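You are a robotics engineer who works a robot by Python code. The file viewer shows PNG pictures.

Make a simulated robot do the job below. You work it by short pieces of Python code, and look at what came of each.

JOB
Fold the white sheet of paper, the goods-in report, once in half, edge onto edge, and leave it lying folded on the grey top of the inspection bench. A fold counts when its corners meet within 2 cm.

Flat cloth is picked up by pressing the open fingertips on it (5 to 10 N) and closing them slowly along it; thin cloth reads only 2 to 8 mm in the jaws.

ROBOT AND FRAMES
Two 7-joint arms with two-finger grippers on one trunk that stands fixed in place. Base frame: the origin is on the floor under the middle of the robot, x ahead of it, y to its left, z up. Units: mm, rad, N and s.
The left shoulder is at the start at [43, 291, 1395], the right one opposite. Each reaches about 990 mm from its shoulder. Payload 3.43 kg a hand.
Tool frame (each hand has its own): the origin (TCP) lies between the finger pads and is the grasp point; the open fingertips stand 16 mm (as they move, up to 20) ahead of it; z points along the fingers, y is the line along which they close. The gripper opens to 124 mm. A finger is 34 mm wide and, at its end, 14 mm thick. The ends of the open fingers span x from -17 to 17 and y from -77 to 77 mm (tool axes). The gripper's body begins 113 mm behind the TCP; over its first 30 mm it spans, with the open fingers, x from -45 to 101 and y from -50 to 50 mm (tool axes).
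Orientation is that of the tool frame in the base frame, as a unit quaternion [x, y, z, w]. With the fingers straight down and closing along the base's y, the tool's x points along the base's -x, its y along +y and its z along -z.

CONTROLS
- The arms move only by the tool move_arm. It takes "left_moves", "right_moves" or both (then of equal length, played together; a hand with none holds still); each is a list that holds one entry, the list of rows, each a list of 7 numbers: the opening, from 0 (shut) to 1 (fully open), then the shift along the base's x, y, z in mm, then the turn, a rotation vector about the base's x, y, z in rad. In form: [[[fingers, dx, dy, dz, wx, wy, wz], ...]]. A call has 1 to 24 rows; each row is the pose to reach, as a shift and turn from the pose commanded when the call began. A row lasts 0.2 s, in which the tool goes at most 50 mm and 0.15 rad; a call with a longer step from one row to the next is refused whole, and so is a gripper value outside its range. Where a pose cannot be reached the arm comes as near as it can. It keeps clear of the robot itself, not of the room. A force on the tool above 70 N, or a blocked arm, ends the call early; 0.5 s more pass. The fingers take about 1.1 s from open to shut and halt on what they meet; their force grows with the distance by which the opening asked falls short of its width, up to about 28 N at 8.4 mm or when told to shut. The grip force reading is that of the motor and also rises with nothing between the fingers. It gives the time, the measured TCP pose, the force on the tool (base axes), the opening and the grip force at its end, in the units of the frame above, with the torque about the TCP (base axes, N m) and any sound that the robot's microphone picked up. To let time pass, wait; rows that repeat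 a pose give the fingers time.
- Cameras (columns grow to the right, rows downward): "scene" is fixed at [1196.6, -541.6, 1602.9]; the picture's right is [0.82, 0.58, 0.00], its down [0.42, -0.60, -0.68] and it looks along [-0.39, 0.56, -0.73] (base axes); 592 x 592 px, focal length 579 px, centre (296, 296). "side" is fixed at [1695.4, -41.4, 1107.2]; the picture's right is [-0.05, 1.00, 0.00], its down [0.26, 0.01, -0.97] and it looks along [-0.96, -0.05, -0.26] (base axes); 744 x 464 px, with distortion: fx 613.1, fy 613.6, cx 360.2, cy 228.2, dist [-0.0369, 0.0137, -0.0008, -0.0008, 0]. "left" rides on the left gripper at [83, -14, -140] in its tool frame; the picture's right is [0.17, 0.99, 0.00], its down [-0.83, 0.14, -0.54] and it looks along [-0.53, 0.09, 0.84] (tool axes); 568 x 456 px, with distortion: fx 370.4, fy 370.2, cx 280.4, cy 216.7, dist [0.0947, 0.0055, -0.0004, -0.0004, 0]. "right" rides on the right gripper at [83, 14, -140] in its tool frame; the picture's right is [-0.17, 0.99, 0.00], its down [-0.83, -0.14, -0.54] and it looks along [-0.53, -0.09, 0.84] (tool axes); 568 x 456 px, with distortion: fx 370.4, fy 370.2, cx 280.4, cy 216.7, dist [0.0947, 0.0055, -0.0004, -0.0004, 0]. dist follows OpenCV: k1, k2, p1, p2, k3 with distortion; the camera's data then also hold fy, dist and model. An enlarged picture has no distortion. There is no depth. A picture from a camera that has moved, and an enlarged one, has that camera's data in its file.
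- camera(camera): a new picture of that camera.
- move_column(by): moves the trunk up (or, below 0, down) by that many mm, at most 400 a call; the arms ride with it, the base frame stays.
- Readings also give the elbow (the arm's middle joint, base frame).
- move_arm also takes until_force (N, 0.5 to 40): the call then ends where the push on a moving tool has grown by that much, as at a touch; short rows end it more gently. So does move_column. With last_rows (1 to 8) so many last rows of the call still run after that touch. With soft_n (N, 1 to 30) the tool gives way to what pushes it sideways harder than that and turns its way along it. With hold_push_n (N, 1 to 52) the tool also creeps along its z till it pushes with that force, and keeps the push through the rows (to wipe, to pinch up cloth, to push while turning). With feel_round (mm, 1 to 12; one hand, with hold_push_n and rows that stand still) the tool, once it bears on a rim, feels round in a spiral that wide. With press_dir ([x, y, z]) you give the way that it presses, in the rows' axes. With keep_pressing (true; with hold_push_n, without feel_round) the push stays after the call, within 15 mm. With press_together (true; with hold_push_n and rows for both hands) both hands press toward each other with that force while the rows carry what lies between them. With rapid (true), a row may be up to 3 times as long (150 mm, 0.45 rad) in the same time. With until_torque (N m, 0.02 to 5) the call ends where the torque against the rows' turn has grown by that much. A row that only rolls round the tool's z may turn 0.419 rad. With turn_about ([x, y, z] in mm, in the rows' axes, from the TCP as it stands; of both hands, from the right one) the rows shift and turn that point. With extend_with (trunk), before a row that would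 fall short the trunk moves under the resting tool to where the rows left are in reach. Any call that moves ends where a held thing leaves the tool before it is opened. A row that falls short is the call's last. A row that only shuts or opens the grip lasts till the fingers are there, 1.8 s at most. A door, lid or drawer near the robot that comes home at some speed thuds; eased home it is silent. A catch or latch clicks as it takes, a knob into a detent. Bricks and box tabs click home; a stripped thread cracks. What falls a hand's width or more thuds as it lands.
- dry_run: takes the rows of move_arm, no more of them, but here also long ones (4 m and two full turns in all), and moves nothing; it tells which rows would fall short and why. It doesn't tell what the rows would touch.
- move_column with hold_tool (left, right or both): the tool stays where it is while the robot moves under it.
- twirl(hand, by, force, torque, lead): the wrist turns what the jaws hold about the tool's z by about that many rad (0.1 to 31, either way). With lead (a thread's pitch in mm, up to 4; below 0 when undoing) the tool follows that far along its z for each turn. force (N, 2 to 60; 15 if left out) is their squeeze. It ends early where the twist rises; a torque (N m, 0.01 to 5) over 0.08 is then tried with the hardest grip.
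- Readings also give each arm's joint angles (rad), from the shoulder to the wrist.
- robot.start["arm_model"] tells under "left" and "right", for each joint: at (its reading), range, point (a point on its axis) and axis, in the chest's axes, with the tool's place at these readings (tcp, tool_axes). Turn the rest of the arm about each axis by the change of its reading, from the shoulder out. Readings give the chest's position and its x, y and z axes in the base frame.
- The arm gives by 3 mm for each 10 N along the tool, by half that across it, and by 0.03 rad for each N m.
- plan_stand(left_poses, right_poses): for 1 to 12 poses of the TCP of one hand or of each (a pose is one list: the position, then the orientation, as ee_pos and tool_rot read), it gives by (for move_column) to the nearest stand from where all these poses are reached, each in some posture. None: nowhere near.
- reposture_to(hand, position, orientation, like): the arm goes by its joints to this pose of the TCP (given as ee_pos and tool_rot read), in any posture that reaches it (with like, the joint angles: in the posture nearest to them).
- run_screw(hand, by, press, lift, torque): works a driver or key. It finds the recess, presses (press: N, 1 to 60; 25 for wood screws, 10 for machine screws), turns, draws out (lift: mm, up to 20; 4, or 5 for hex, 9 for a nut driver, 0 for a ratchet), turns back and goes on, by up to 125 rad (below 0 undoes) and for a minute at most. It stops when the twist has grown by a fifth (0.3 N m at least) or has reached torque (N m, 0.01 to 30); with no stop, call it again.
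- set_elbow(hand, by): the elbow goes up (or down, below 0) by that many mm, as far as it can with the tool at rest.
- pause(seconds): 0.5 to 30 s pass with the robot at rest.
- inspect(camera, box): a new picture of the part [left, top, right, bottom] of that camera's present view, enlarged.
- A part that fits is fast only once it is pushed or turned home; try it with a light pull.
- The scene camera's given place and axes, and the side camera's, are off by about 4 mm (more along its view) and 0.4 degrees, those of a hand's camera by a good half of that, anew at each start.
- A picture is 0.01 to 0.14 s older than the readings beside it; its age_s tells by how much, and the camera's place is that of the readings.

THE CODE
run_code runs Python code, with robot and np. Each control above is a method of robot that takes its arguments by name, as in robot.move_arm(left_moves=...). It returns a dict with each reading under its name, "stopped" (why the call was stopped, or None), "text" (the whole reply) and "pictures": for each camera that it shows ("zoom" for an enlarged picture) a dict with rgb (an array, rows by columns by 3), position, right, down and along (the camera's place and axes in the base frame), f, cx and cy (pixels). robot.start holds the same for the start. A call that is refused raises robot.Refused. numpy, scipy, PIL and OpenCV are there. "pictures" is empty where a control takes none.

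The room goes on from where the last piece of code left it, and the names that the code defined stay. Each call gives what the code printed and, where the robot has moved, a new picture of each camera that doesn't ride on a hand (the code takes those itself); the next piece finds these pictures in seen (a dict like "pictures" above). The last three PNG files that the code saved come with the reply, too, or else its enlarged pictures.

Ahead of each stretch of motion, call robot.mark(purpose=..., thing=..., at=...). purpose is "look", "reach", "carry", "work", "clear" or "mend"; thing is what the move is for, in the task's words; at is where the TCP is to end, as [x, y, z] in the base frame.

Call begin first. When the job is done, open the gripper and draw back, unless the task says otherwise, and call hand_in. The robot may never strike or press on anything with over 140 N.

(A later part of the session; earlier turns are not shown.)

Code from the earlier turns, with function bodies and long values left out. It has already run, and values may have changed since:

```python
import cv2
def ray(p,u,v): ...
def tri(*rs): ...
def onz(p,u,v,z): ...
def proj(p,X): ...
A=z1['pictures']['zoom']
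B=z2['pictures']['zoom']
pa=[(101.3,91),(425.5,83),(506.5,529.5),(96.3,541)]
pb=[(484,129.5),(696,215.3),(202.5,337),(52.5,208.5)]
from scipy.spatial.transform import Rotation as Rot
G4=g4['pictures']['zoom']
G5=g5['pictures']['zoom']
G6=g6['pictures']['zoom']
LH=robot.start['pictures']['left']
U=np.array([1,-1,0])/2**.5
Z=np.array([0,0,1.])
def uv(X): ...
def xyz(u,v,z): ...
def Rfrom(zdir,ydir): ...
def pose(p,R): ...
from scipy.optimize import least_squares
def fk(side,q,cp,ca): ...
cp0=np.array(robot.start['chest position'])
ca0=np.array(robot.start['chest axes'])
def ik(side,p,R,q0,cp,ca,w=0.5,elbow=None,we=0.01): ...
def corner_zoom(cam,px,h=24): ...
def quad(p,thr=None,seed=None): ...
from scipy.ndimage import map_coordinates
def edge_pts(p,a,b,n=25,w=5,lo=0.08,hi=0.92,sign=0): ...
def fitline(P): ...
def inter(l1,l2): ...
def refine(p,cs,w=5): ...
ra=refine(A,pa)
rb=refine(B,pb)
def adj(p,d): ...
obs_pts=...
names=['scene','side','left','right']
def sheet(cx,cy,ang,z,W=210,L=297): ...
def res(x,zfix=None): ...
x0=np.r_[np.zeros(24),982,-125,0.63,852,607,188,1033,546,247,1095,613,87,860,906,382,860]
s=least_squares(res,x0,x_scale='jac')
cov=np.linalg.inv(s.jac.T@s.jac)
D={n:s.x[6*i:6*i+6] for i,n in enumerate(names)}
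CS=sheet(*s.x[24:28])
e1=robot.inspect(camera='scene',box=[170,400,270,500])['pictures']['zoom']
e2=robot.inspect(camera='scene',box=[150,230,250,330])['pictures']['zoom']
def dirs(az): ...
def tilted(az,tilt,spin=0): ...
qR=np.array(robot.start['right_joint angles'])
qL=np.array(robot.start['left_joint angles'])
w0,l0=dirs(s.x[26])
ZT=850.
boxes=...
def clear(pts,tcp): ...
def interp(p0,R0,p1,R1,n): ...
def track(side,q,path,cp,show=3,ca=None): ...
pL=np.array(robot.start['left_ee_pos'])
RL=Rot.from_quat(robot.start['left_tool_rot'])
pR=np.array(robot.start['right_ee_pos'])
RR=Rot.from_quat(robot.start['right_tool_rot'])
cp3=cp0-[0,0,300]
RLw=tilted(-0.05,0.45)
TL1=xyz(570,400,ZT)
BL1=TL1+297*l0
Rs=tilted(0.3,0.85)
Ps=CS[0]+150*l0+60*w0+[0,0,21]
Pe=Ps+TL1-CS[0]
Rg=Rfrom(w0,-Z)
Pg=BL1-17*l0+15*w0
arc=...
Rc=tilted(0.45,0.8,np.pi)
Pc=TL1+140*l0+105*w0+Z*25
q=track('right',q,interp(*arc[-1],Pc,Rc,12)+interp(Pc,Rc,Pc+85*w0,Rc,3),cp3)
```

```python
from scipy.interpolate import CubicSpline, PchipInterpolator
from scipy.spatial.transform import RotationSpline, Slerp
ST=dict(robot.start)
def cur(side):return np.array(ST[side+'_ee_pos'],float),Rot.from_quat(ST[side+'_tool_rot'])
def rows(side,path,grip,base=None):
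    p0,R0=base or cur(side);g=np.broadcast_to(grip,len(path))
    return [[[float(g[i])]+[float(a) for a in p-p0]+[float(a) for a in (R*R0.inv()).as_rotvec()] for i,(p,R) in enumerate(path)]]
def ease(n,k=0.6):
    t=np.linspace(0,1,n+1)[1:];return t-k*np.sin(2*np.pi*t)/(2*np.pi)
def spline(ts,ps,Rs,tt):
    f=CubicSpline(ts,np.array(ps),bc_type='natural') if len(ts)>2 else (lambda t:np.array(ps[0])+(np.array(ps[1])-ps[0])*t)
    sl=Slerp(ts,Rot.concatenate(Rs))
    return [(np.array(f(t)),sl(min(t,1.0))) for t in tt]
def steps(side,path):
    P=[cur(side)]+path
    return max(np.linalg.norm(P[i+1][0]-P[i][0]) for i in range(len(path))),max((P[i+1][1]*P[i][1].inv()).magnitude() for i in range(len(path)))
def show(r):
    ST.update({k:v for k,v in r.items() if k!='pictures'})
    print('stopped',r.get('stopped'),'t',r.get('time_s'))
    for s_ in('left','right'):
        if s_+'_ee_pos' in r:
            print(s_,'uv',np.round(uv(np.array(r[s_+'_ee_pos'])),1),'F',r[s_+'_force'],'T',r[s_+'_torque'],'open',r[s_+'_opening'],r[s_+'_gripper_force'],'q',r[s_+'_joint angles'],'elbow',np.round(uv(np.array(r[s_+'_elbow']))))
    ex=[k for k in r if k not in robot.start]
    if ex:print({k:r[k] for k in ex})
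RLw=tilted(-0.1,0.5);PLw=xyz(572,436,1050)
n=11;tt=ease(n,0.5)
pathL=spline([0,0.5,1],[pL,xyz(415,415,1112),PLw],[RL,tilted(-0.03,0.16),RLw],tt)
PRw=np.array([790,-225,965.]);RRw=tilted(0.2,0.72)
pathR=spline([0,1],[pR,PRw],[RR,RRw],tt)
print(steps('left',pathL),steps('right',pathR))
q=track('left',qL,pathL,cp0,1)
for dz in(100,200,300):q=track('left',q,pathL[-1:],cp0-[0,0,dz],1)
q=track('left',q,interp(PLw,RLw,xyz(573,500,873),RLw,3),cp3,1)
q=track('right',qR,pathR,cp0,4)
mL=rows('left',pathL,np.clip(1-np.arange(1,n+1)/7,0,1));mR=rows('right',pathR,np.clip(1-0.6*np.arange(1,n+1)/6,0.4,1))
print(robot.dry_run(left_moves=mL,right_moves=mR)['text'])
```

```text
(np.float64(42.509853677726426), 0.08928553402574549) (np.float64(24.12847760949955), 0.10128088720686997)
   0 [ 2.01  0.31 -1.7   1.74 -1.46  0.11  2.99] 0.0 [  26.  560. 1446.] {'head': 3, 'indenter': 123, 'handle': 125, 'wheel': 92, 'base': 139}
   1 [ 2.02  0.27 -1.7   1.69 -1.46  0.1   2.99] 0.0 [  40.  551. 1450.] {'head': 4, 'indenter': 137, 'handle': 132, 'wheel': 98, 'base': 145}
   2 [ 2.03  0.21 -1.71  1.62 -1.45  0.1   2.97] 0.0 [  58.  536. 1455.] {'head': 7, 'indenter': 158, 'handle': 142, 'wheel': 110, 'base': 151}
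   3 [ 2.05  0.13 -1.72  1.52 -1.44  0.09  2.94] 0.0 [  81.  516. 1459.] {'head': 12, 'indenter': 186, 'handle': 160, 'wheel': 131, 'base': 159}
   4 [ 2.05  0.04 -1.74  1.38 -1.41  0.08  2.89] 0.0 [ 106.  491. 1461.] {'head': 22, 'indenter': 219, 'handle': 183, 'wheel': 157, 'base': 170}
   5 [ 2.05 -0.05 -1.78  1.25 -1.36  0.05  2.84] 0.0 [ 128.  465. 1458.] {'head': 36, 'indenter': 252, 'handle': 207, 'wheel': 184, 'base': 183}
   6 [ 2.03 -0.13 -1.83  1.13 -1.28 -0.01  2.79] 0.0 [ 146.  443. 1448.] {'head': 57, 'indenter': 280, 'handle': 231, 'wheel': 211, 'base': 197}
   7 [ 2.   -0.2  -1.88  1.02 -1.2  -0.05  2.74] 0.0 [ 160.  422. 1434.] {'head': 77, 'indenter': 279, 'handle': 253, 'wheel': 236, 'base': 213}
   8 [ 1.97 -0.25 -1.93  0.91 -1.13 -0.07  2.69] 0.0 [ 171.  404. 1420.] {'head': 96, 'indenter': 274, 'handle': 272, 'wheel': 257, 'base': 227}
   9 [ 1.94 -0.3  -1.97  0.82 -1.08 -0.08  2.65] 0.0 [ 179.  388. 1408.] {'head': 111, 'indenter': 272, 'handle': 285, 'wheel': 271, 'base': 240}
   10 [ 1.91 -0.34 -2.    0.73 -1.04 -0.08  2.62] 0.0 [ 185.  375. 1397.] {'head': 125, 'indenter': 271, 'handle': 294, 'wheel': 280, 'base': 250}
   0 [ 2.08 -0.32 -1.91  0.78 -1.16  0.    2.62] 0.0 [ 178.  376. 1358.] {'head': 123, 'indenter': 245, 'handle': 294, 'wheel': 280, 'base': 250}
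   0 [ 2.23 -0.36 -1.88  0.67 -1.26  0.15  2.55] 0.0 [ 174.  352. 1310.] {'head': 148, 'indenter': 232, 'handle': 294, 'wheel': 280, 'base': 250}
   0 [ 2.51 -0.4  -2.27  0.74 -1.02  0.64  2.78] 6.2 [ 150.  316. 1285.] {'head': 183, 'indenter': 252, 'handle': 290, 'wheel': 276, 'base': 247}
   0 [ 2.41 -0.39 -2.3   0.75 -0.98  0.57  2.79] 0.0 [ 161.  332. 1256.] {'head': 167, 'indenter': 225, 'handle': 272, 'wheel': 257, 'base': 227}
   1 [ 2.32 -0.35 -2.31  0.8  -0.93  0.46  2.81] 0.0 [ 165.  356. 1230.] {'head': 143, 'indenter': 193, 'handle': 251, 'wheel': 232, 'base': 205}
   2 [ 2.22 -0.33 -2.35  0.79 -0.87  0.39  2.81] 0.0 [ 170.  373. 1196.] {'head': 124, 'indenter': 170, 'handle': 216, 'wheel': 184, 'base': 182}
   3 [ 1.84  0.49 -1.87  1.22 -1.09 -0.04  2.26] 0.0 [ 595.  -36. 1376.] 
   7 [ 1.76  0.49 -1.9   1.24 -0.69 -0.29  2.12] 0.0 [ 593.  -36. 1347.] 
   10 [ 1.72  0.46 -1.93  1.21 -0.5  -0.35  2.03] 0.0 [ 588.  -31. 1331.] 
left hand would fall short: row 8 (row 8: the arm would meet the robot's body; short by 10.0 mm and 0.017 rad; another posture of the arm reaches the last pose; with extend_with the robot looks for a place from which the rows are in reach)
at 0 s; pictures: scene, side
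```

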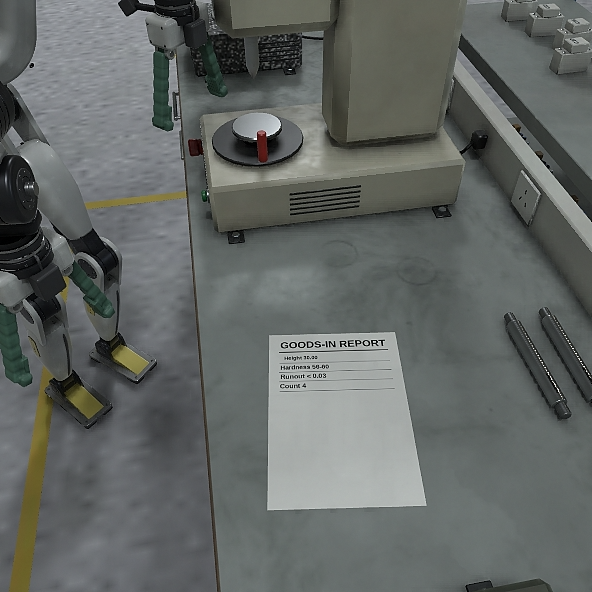

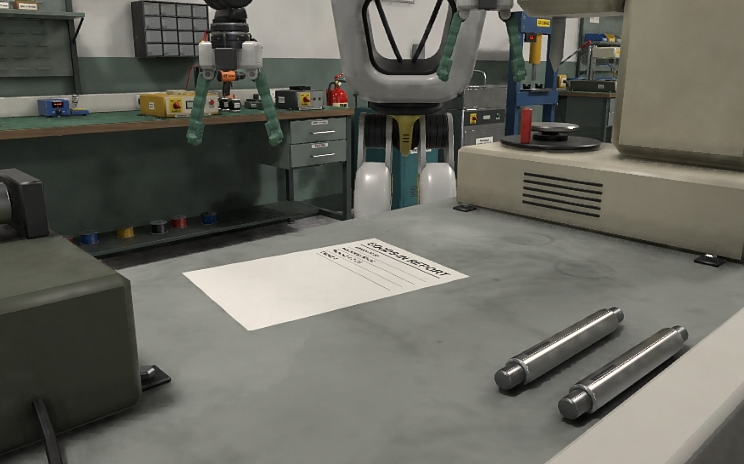

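```python
print(robot.dry_run(left_moves=mL)['text'])
print(robot.dry_run(right_moves=mR)['text'])
for P,tl in [((572,436,1050),0.5),((572,470,1050),0.5),((573,500,1050),0.5),((573,500,1173),0.5),((540,470,1050),0.5),((520,440,1050),0.5),((500,440,1050),0.3),((573,500,950),0.6),((573,500,1173),0.65),((620,480,1173),0.75)]:
    R=tilted(-0.1,tl)
    pp=spline([0,0.5,1],[pL,(pL+xyz(*P))/2+[0,0,25],xyz(*P)],[RL,tilted(-0.03,tl*0.4),R],tt)
    q=qL
    for p_,R_ in pp:q,e=ik('left',p_,R_,q,cp0,ca0,w=2.0)
    print(P,tl,q,round(e),np.round(uv(fk('left',q,cp0,ca0)[2][3])),robot.dry_run(left_moves=rows('left',pp,0))['text'][:170])
```

```text
left hand would fall short: row 8 (row 8: the arm would meet the robot's body; short by 10.0 mm and 0.017 rad; another posture of the arm reaches the last pose; with extend_with the robot looks for a place from which the rows are in reach)
every row is in reach
(572, 436, 1050) 0.5 [ 1.91 -0.34 -1.98  0.73 -1.04 -0.09  2.61] 0 [ 184.  375. 1396.] left hand would fall short: row 8 (row 8: the arm would meet the robot's body; short by 20.0 mm and 0.035 rad; another posture of the arm reaches the last pose; with exte
(572, 470, 1050) 0.5 [ 1.9  -0.32 -2.    0.67 -1.02 -0.05  2.54] 0 [ 181.  384. 1392.] left hand would fall short: row 8 (row 8: the arm would meet the robot's body; short by 12.0 mm and 0.017 rad; another posture of the arm reaches the last pose; with exte
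(573, 500, 1050) 0.5 [ 1.88 -0.31 -2.03  0.57 -0.99  0.01  2.47] 0 [ 181.  384. 1386.] left hand would fall short: row 9 (row 9: the arm would meet the robot's body; short by 17.0 mm and 0.035 rad; another posture of the arm reaches the last pose; with exte
(573, 500, 1173) 0.5 [ 2.09 -0.3  -1.96  0.62 -1.14  0.12  2.47] 0 [ 175.  384. 1461.] left hand would fall short: row 8, 10 (row 8: the arm would meet the robot's body; short by 12.0 mm and 0.017 rad; another posture of the arm reaches the last pose; with 
(540, 470, 1050) 0.5 [ 1.92 -0.18 -1.94  0.94 -1.05 -0.17  2.63] 0 [ 158.  429. 1404.] every row is in reach
(520, 440, 1050) 0.5 [ 1.94 -0.15 -1.91  1.1  -1.09 -0.25  2.74] 0 [ 152.  439. 1410.] every row is in reach
(500, 440, 1050) 0.3 [ 1.95 -0.18 -1.9   0.94 -1.19  0.    2.64] 0 [ 158.  428. 1414.] left hand would fall short: row 11 (row 11: the arm would meet the robot's body; short by 12.0 mm and 0.017 rad; another posture of the arm reaches the last pose; with ex
(573, 500, 950) 0.6 [ 1.69 -0.3  -2.09  0.56 -0.79 -0.18  2.47] 0 [ 173.  383. 1318.] every row is in reach
(573, 500, 1173) 0.65 [ 2.09 -0.17 -1.9   0.93 -1.07 -0.17  2.61] 0 [ 152.  427. 1467.] left hand would fall short: row 10 (row 10: the arm would meet the robot's body; short by 10.0 mm and 0.017 rad; another posture of the arm reaches the last pose; with ex
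(620, 480, 1173) 0.75 [ 2.05 -0.31 -1.96  0.75 -0.99 -0.19  2.6 ] 0 [ 178.  381. 1449.] left hand would fall short: row 8 (row 8: the arm would meet the robot's body; short by 29.0 mm and 0.07 rad; another posture of the arm reaches the last pose; with exten
at 0 s; pictures: scene, side
```

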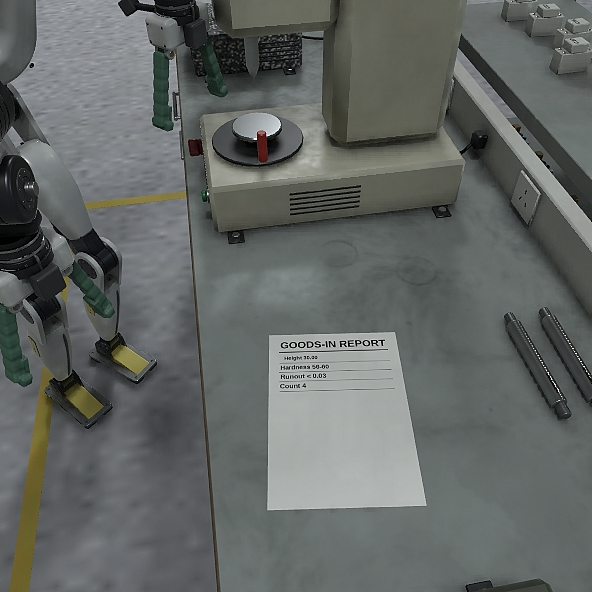

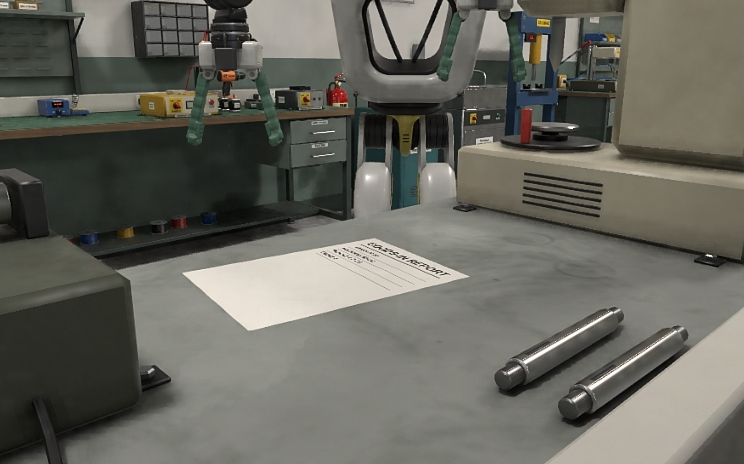

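```python
def probeL(P,tl,az=-0.1):
    R=tilted(az,tl);Pw=xyz(*P)
    pp=spline([0,0.5,1],[pL,np.r_[((pL+Pw)/2)[:2],1095],Pw],[RL,tilted(-0.03,tl*0.55),R],ease(12,0.5))
    q=qL
    for p_,R_ in pp:q,e=ik('left',p_,R_,q,cp0,ca0,w=2.0)
    print(P,tl,az,q,round(e),np.round(uv(fk('left',q,cp0,ca0)[2][3])),robot.dry_run(left_moves=rows('left',pp,0))['text'][:110])
for z in(970,1000,1030,1060):
    for tl in(0.45,0.55,0.65):probeL((558,500,z),tl)
for P,tl in[((540,480,1060),0.45),((540,480,1090),0.45),((520,480,1060),0.35),((530,470,1000),0.45),((540,440,1000),0.5),((540,440,1040),0.5)]:probeL(P,tl)
```

```text
(558, 500, 970) 0.45 -0.1 [ 1.73 -0.37 -2.13  0.4  -0.92  0.08  2.42] 0 [ 184.  362. 1331.] left hand would fall short: row 12 (row 12: the arm would meet the robot's body; short by 19.0 mm and 0.017 ra
(558, 500, 970) 0.55 -0.1 [ 1.76 -0.24 -2.04  0.69 -0.87 -0.18  2.49] 0 [ 167.  406. 1340.] every row is in reach
(558, 500, 970) 0.65 -0.1 [ 1.76 -0.19 -2.04  0.85 -0.8  -0.34  2.55] 0 [ 156.  426. 1340.] every row is in reach
(558, 500, 1000) 0.45 -0.1 [ 1.8  -0.32 -2.06  0.51 -0.97  0.03  2.44] 0 [ 180.  380. 1356.] left hand would fall short: row 12 (row 12: the arm would meet the robot's body; short by 17.0 mm and 0.017 ra
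(558, 500, 1000) 0.55 -0.1 [ 1.81 -0.22 -2.01  0.75 -0.91 -0.18  2.52] 0 [ 164.  415. 1362.] every row is in reach
(558, 500, 1000) 0.65 -0.1 [ 1.81 -0.17 -2.01  0.9  -0.85 -0.34  2.57] 0 [ 154.  434. 1361.] every row is in reach
(558, 500, 1030) 0.45 -0.1 [ 1.86 -0.3  -2.02  0.58 -1.01  0.02  2.46] 0 [ 178.  390. 1378.] left hand would fall short: row 11 (row 11: the arm would meet the robot's body; short by 9.0 mm and 0.017 rad
(558, 500, 1030) 0.55 -0.1 [ 1.87 -0.2  -1.98  0.8  -0.96 -0.17  2.54] 0 [ 162.  422. 1382.] every row is in reach
(558, 500, 1030) 0.65 -0.1 [ 1.86 -0.15 -1.98  0.95 -0.9  -0.33  2.59] 0 [ 152.  440. 1381.] every row is in reach
(558, 500, 1060) 0.45 -0.1 [ 1.91 -0.28 -1.99  0.62 -1.05  0.03  2.47] 0 [ 175.  396. 1398.] left hand would fall short: row 10 (row 10: the arm would meet the robot's body; short by 11.0 mm and 0.017 ra
(558, 500, 1060) 0.55 -0.1 [ 1.92 -0.19 -1.95  0.84 -1.   -0.16  2.55] 0 [ 160.  426. 1401.] every row is in reach
(558, 500, 1060) 0.65 -0.1 [ 1.91 -0.14 -1.95  0.99 -0.95 -0.32  2.61] 0 [ 149.  444. 1400.] every row is in reach
(540, 480, 1060) 0.45 -0.1 [ 1.93 -0.2  -1.93  0.84 -1.08 -0.08  2.57] 0 [ 162.  422. 1409.] left hand would fall short: row 12 (row 12: the arm would meet the robot's body; short by 6.0 mm and 0.0 rad; 
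(540, 480, 1090) 0.45 -0.1 [ 1.98 -0.19 -1.91  0.86 -1.12 -0.06  2.57] 0 [ 160.  424. 1427.] left hand would fall short: row 11 (row 11: the arm would meet the robot's body; short by 7.0 mm and 0.017 rad
(520, 480, 1060) 0.35 -0.1 [ 1.95 -0.2  -1.93  0.81 -1.14  0.03  2.53] 0 [ 161.  424. 1413.] left hand would fall short: row 12 (row 12: the arm would meet the robot's body; short by 12.0 mm and 0.017 ra
(530, 470, 1000) 0.45 -0.1 [ 1.84 -0.19 -1.97  0.87 -1.01 -0.15  2.59] 0 [ 160.  425. 1374.] every row is in reach
(540, 440, 1000) 0.5 -0.1 [ 1.84 -0.23 -1.97  0.92 -1.01 -0.23  2.66] 0 [ 167.  412. 1373.] every row is in reach
(540, 440, 1040) 0.5 -0.1 [ 1.91 -0.21 -1.93  0.97 -1.06 -0.21  2.68] 0 [ 164.  418. 1399.] every row is in reach
at 0 s; pictures: scene, side
```

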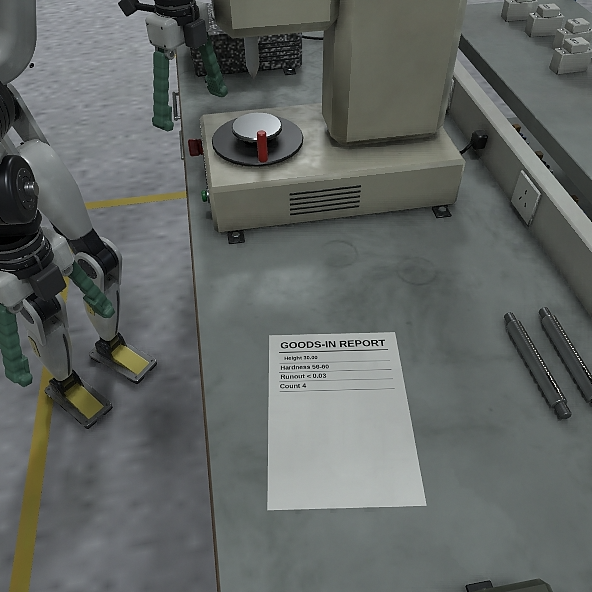

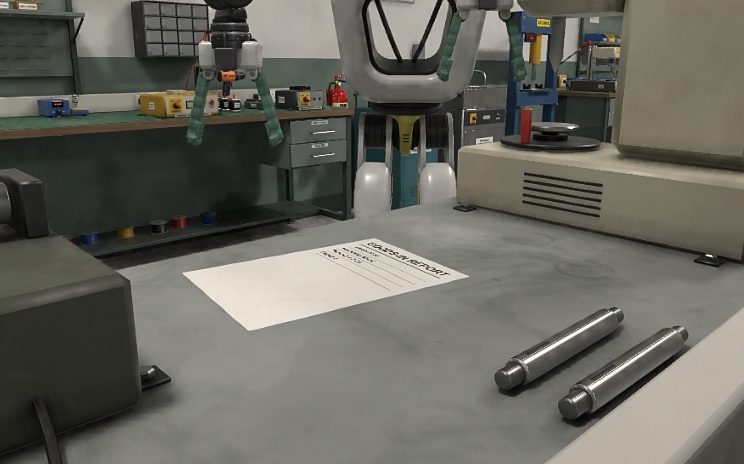

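```python
def wristdist(side,P,R,drop):
    sh=np.array([42.1,290.3 if side=='left' else -291.7,1394.5-drop]);return round(np.linalg.norm(P-R.apply([0,0,245])-sh))
for drop,tu in[(0,440),(60,470),(100,490),(130,510),(170,520),(200,530)]:
    TL1=xyz(tu,400,ZT);BL1=TL1+297*l0
    print(drop,tu,'slide',wristdist('right',CS[0]+65*l0+45*w0+[0,0,21],tilted(0.27,0.85),drop),
     'grasp',wristdist('right',BL1-17*l0+15*w0,tilted(0.637,1.45),drop),
     'crease',[wristdist('right',TL1+145*l0+b*w0+Z*22,tilted(0.4,t_),drop) for b,t_ in[(105,0.6),(105,0.8),(190,0.8),(190,0.95)]],
     'left',[wristdist('left',TL1+15*l0+110*w0+Z*22,tilted(-0.1,t_),drop) for t_ in(0.3,0.45,0.6)])
h1=robot.inspect(camera='scene',box=[180,0,280,100])['pictures']['zoom']
h2=robot.inspect(camera='side',box=[480,0,640,100])['pictures']['zoom']
```

```text
0 440 slide 762 grasp 749 crease [693, 677, 746, 739] left [695, 672, 654]
60 470 slide 735 grasp 728 crease [682, 662, 733, 723] left [699, 673, 653]
100 490 slide 720 grasp 718 crease [679, 656, 727, 716] left [705, 678, 656]
130 510 slide 710 grasp 715 crease [680, 656, 728, 715] left [716, 688, 665]
170 520 slide 698 grasp 702 crease [676, 649, 722, 708] left [717, 688, 664]
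200 530 slide 690 grasp 695 crease [676, 647, 720, 705] left [722, 693, 667]
at 0 s; pictures: 071_zoom.png, 072_zoom.png
```

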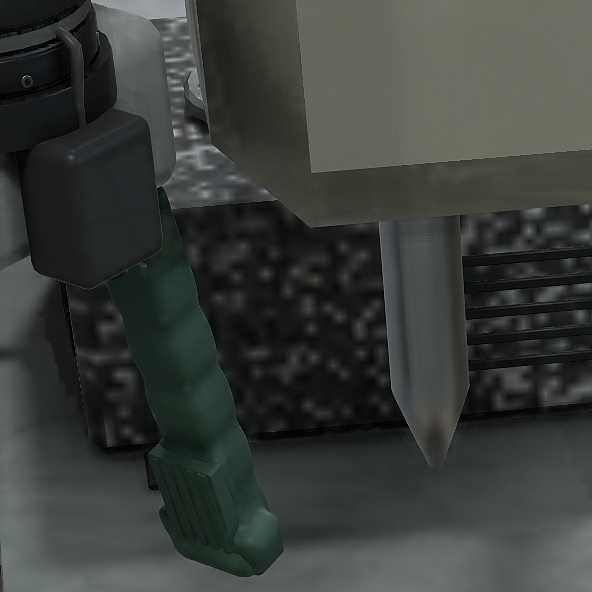

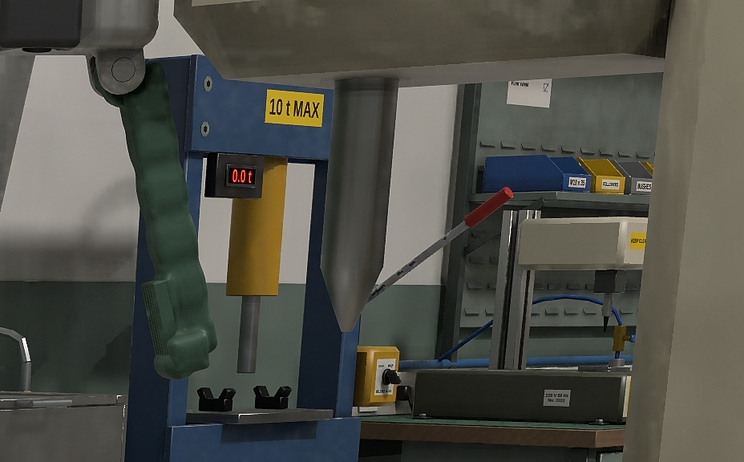

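```python
for a,b in[((311,172),(192,5)),((313,228),(223,79)),((211,146),(174,14))]:
    X,e=tri(ray(adj(h1,D['scene']),*a),ray(adj(h2,D['side']),*b));print(uv(X),e)
o,d=ray(adj(h1,D['scene']),186,0)
for u_ in(240,200,160):print(uv(o+d*(u_-o@U)/(d@U)))
for P,tl,az in[((535,470,1010),0.5,-0.1),((540,450,1050),0.52,-0.1),((535,440,1060),0.5,-0.1),((520,430,1070),0.45,-0.1),((538,500,1013),0.5,-0.1),((538,500,1013),0.45,-0.1),((538,500,1070),0.5,-0.1),((520,400,1060),0.5,-0.1)]:probeL(P,tl,az)
```

```text
[ 269.74  522.47 1215.55] [np.float64(0.4357089369061196), np.float64(0.435708936906331)]
[ 246.01  523.   1190.27] [np.float64(0.09952824202572706), np.float64(0.09952824202591277)]
[ 245.15  497.43 1215.2 ] [np.float64(0.9479456064645625), np.float64(0.9479456064645427)]
[ 240.    494.56 1250.81]
[ 200.    495.87 1236.62]
[ 160.    497.18 1222.42]
(535, 470, 1010) 0.5 -0.1 [ 1.86 -0.18 -1.96  0.93 -1.   -0.21  2.61] 0 [ 157.  430. 1379.] every row is in reach
(540, 450, 1050) 0.52 -0.1 [ 1.92 -0.19 -1.92  0.99 -1.06 -0.22  2.68] 0 [ 160.  426. 1404.] every row is in reach
(535, 440, 1060) 0.5 -0.1 [ 1.94 -0.19 -1.91  1.02 -1.1  -0.21  2.7 ] 0 [ 160.  425. 1413.] every row is in reach
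(520, 430, 1070) 0.45 -0.1 [ 1.97 -0.17 -1.88  1.06 -1.15 -0.17  2.73] 0 [ 156.  430. 1423.] left hand would fall short: row 12 (row 12: the arm would meet the robot's body; short by 10.0 mm and 0.017 ra
(538, 500, 1013) 0.5 -0.1 [ 1.85 -0.17 -1.97  0.85 -0.97 -0.17  2.54] 0 [ 155.  434. 1377.] every row is in reach
(538, 500, 1013) 0.45 -0.1 [ 1.85 -0.2  -1.98  0.76 -1.   -0.08  2.51] 0 [ 162.  422. 1377.] every row is in reach
(538, 500, 1070) 0.5 -0.1 [ 1.95 -0.14 -1.92  0.92 -1.05 -0.14  2.57] 0 [ 150.  441. 1414.] every row is in reach
(520, 400, 1060) 0.5 -0.1 [ 1.94 -0.19 -1.86  1.14 -1.17 -0.29  2.81] 0 [ 161.  424. 1412.] every row is in reach
at 0 s; pictures: scene, side
```

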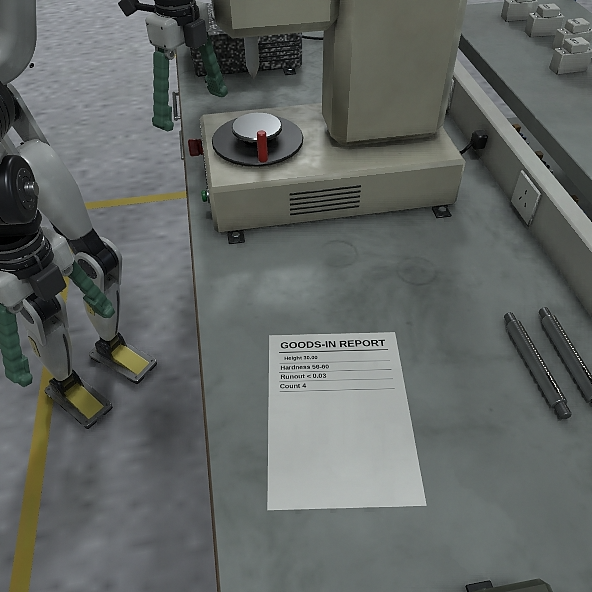

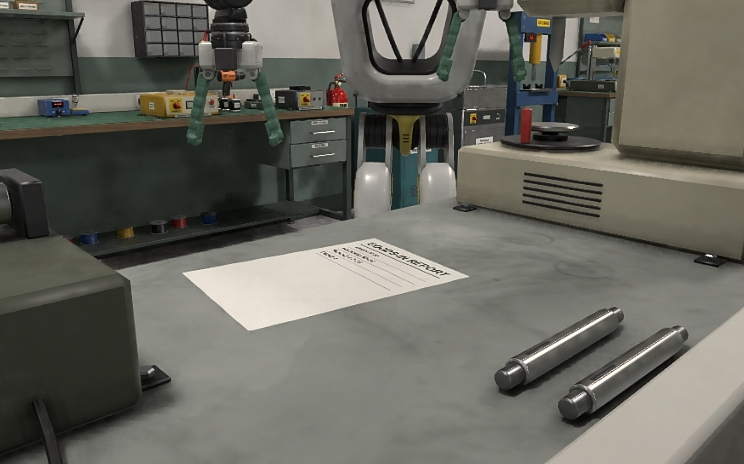

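```python
for lw,tl,az in[((42,38),0.9,0.27),((42,38),0.95,0.27),((45,42),0.92,0.27),((60,42),0.92,0.27),((42,38),0.85,0.27)]:
    Rs=tilted(az,tl);h=np.array([np.cos(az),np.sin(az),0])
    Ps=CS[0]+lw[0]*l0+lw[1]*w0-7*h;Ps[2]=ZT+22
    pp=spline([0,0.6,1],[pR,np.array([780,-160,945.]),Ps+[0,0,9]],[RR,tilted(az*0.7,tl*0.68),Rs],ease(10,0.6))
    pp+=[(Ps-[0,0,5],Rs)]+interp(Ps,Rs,Ps+xyz(-92,-120,0),Rs,4)
    print(lw,tl,uv(Ps),wristdist('right',Ps,Rs,0),steps('right',pp),robot.dry_run(right_moves=rows('right',pp,0.3))['text'][:200])
    q=track('right',qR,pp[:11],cp0,20)
```

```text
(42, 38) 0.9 [655.26 543.24 872.  ] 740 (np.float64(53.99749877210099), 0.16644492806800906) every row is in reach
   10 [ 1.38 -0.15 -2.11  0.19 -0.14 -0.03  1.99] 0.6 [ 406.  114. 1205.] 
(42, 38) 0.95 [655.26 543.24 872.  ] 739 (np.float64(53.99749877210099), 0.1749038502952633) every row is in reach
   10 [ 1.38 -0.1  -2.07  0.29 -0.07 -0.11  1.95] 0.1 [ 422.  103. 1204.] 
(45, 42) 0.92 [658.82 546.75 872.  ] 744 (np.float64(54.18984659841873), 0.1698239186177388) right hand would fall short: row 11 (row 11: the arm is stretched; short by 6.0 mm and 0.0 rad; another posture of the arm reaches the last pose; with extend_with the robot looks for a place from whic
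   10 [ 1.38 -0.16 -2.32  0.18 -0.09 -0.01  2.2 ] 3.7 [ 404.  112. 1201.] 
(60, 42) 0.92 [673.65 544.53 872.  ] 749 (np.float64(54.041551823122454), 0.1698239186177388) right hand would fall short: row 11 (row 11: the arm is stretched; short by 15.0 mm and 0.0 rad; another posture of the arm reaches the last pose; with extend_with the robot looks for a place from whi
   10 [ 1.4  -0.16 -2.56  0.17 -0.05  0.02  2.44] 8.4 [ 410.  108. 1200.] 
(42, 38) 0.85 [655.26 543.24 872.  ] 742 (np.float64(53.99749877210099), 0.15802701571985112) every row is in reach
   10 [ 1.42 -0.19 -2.56  0.18 -0.13  0.07  2.44] 2.6 [ 404.  117. 1208.]
at 0 s; pictures: scene, side
```

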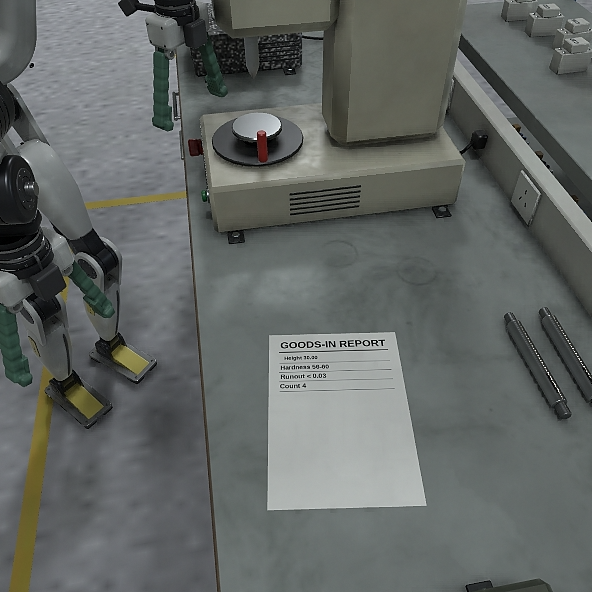

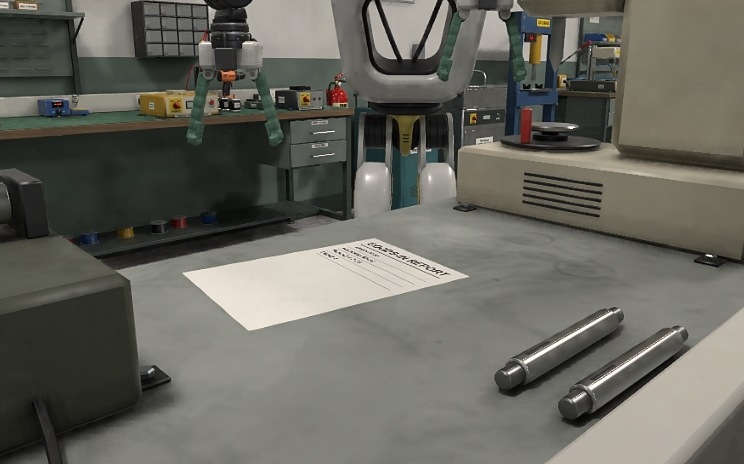

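```python
az=0.27;tl=0.92;Rs=tilted(az,tl);h=np.array([np.cos(az),np.sin(az),0])
Ps=CS[0]+35*l0+31*w0-7*h;Ps[2]=ZT+22
n=12
pp=spline([0,0.6,1],[pR,np.array([770,-165,948.]),Ps+[0,0,10]],[RR,tilted(az*0.62,tl*0.62),Rs],ease(n,0.6))
chk=pp+[(Ps-[0,0,6],Rs)]+interp(Ps,Rs,Ps+xyz(-92,-118,0),Rs,4)
print(wristdist('right',Ps,Rs,0),steps('right',pp));t_=robot.dry_run(right_moves=rows('right',chk,0.24))['text'];print(t_)
track('right',qR,pp,cp0,20)
if t_.startswith('every'):
    robot.mark(purpose='reach',thing='white sheet of paper (goods-in report)',at=[float(a) for a in Ps])
    r=robot.move_arm(right_moves=rows('right',pp,np.clip(1-0.76*np.arange(1,n+1)/8,0.24,1)));show(r)
    print(r['chest position'],r['chest axes'])
    za=robot.inspect(camera='scene',box=[200,270,340,410])['pictures']['zoom']
    zb=robot.inspect(camera='side',box=[280,160,440,260])['pictures']['zoom']
```

```text
732 (np.float64(43.48348550924467), 0.12972830431245352)
every row is in reach
   11 [ 1.47  0.01 -2.06  0.58 -0.13 -0.25  1.98] 0.0 [ 468.   87. 1233.] 
stopped None t 2.9
left uv [ 261.5  440.7 1091.5] F [-0.8, -0.6, 0.1] T [-0.02, 0.01, -0.01] open 123.9 0.0 q [2.005, 0.344, -1.705, 1.77, -1.461, 0.112, 2.993] elbow [  14.  570. 1445.]
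right uv [647.6 536.2 879.5] F [0.6, 0.0, 0.8] T [0.02, 0.06, 0.04] open 29.9 0.0 q [1.464, 0.024, -2.033, 0.593, -0.129, -0.257, 1.943] elbow [ 468.   86. 1233.]
{"right joints allow a turn about the tool's z of": [3.142, -5.411]}
[23.0, -0.5, 1400.5] [[0.9568, 0.0, -0.2908], [-0.0001, 1.0, -0.0001], [0.2908, 0.0001, 0.9568]]
at 3 s; pictures: scene, side, 090_zoom.png, 091_zoom.png
```

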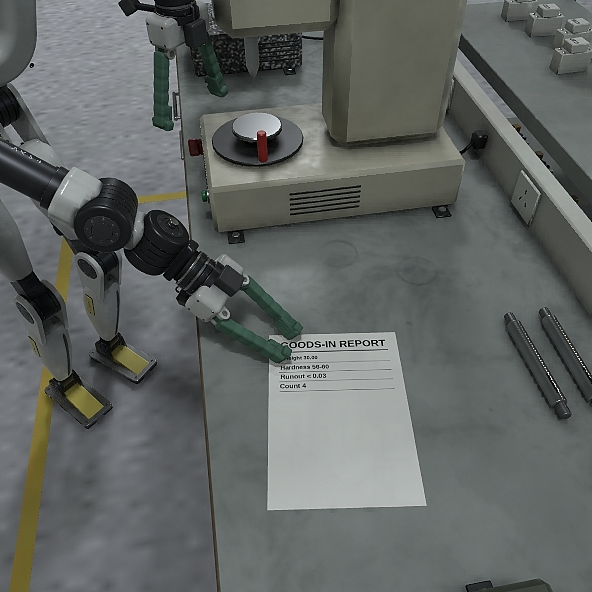

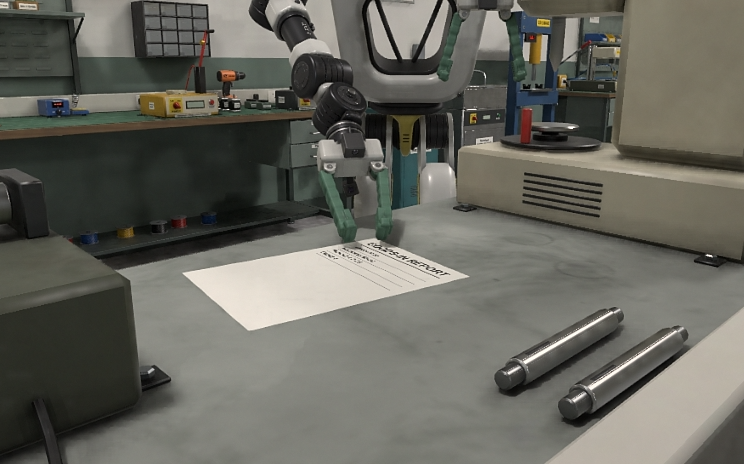

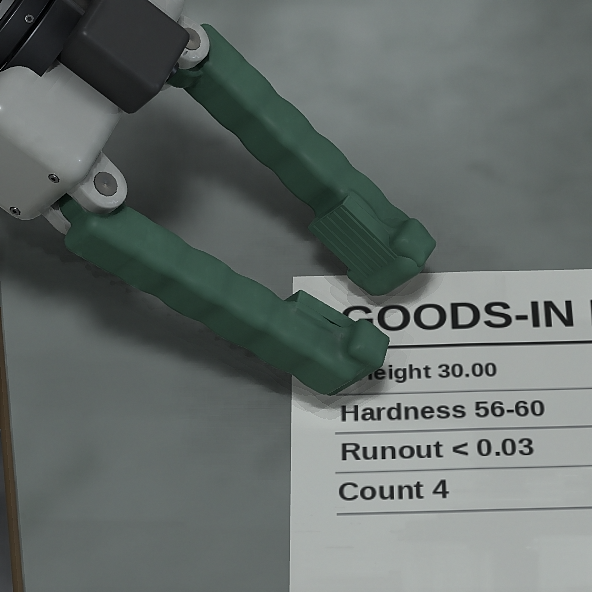

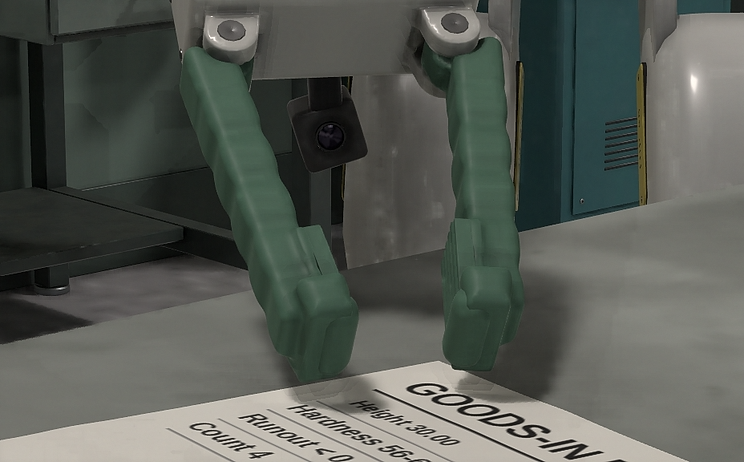

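```python
robot.mark(purpose='reach',thing='white sheet of paper (goods-in report)',at=[float(a) for a in Ps])
r=robot.move_arm(right_moves=[[[0.24,0,0,0,0,0,0]]*4],hold_push_n=5,press_dir=[0,0,-1]);show(r);print(r['text'][-400:])
p0,R0=cur('right')
if r['right_force'][2]>2.5:
    az1=np.radians(45-10.5);w1,l1=dirs(az1);TL1=xyz(520,404,ZT)
    rel=p0-CS[0];P1=TL1+(rel@l0)*l1+(rel@w0)*w1;P1[2]=p0[2]
    dth=az1-s.x[26]
    pp=[(p0+(P1-p0)*t,Rot.from_rotvec([0,0,dth*t])*R0) for t in ease(14,0.7)]
    print(steps('right',pp),uv(P1))
    robot.mark(purpose='work',thing='slide the sheet of paper so that its corner overhangs the bench edge',at=[float(a) for a in P1])
    r=robot.move_arm(right_moves=rows('right',pp,0.24),hold_push_n=5,press_dir=[0,0,-1]);show(r);print(r['text'][-400:])
```

```text
stopped None t 4.2
left uv [ 261.6  440.3 1091.6] F [0.2, -0.5, -0.7] T [0.01, 0.01, 0.01] open 123.9 0.0 q [2.005, 0.344, -1.705, 1.77, -1.459, 0.112, 2.993] elbow [  14.  570. 1445.]
right uv [646.2 537.9 873.2] F [-0.4, -0.6, 2.0] T [-0.02, -0.01, -0.02] open 29.9 0.1 q [1.44, 0.002, -2.032, 0.534, -0.113, -0.229, 1.932] elbow [ 458.   90. 1223.]
{'left_mean force': [0.1, 0.13, -0.08], 'right_mean force': [0.54, -0.01, 0.08], "right joints allow a turn about the tool's z of": [3.142, -5.411]}
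 [-0.02, -0.01, -0.02]
right_opening: 29.9
right_gripper_force: 0.1
right_joint angles: [1.44, 0.002, -2.032, 0.534, -0.113, -0.229, 1.932]
right_elbow: [386.9, -260.2, 1222.6]
right joints allow a turn about the tool's z of: [3.142, -5.411]
trunk travel left (down, up): [-541.0, 50.0]
chest position: [22.6, -0.8, 1400.6]
chest axes: [[0.9569, 0.0, -0.2904], [0.0, 1.0, 0.0], [0.2904, 0.0, 0.9569]]
at 4 s; pictures: scene, side
```

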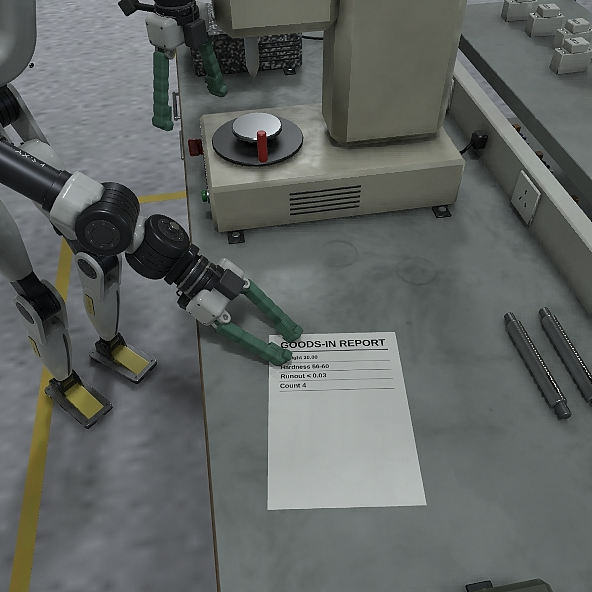

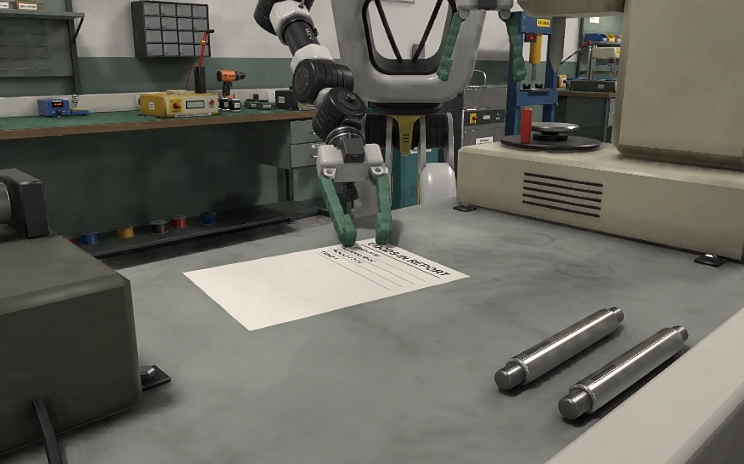

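```python
p0,R0=cur('right')
az1=np.radians(45-10.5);w1,l1=dirs(az1);TL1=xyz(520,404,ZT)
rel=p0-CS[0];P1=TL1+(rel@l0)*l1+(rel@w0)*w1;P1[2]=p0[2]
dth=az1-s.x[26]
pp=[(p0,R0)]*2+[(p0+(P1-p0)*t,Rot.from_rotvec([0,0,dth*t])*R0) for t in ease(14,0.8)]
print(steps('right',pp),uv(P1))
robot.mark(purpose='work',thing='slide the sheet of paper so that its corner overhangs the bench edge',at=[float(a) for a in P1])
r=robot.move_arm(right_moves=rows('right',pp,0.24),hold_push_n=5,press_dir=[0,0,-1]);show(r)
```

```text
(np.float64(18.584110053448917), 0.004380671129452693) [555.35 422.72 873.2 ]
stopped None t 7.9
left uv [ 261.3  440.3 1091.5] F [0.0, 0.6, -0.3] T [0.02, 0.01, -0.04] open 123.9 0.0 q [2.004, 0.344, -1.705, 1.77, -1.461, 0.112, 2.993] elbow [  15.  572. 1438.]
right uv [556.7 421.9 872.3] F [0.0, 0.2, 5.1] T [0.0, -0.06, -0.01] open 29.9 0.0 q [1.463, 0.351, -2.028, 1.382, 0.002, -0.787, 1.857] elbow [ 549.  -12. 1234.]
{"right joints allow a turn about the tool's z of": [3.142, -5.411]}
at 8 s; pictures: scene, side
```

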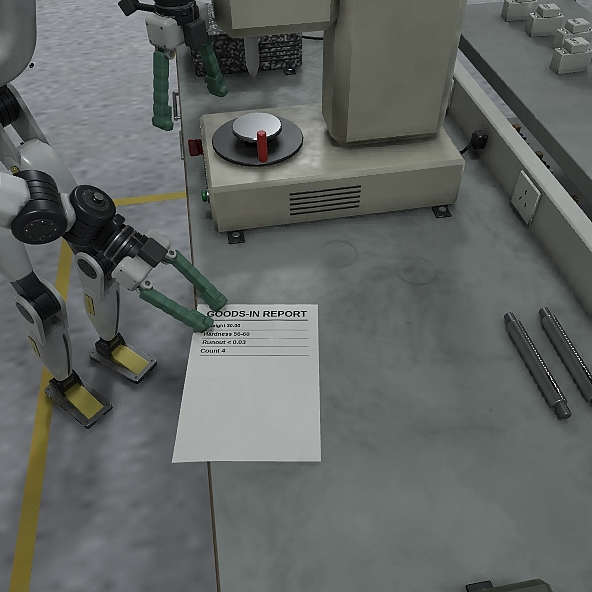

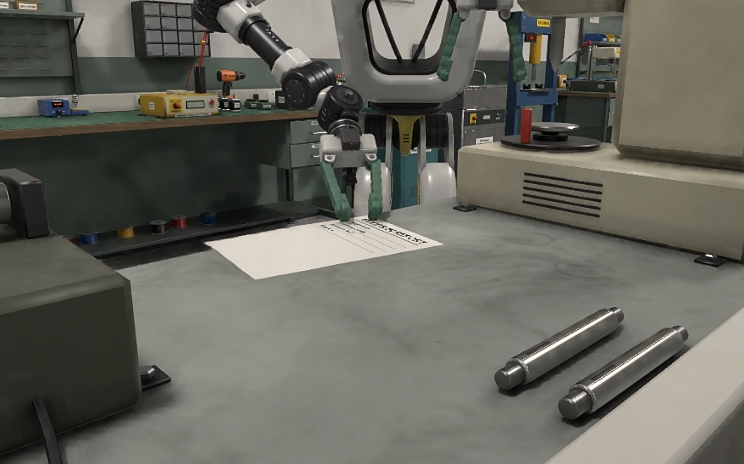

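```python
za=robot.inspect(camera='scene',box=[150,280,350,480])['pictures']['zoom']
zb=robot.inspect(camera='side',box=[190,170,460,300])['pictures']['zoom']
zc=robot.inspect(camera='side',box=[170,0,330,100])['pictures']['zoom']
print(zc['f'],proj(adj(zc,D['side']),ST['right_elbow']),np.linalg.norm(np.array(ST['right_elbow'])-zc['position']))
```

```text
2796.2 [240.68   5.09] 1369.0800049668392
at 8 s; pictures: 097_zoom.png, 098_zoom.png, 099_zoom.png
```

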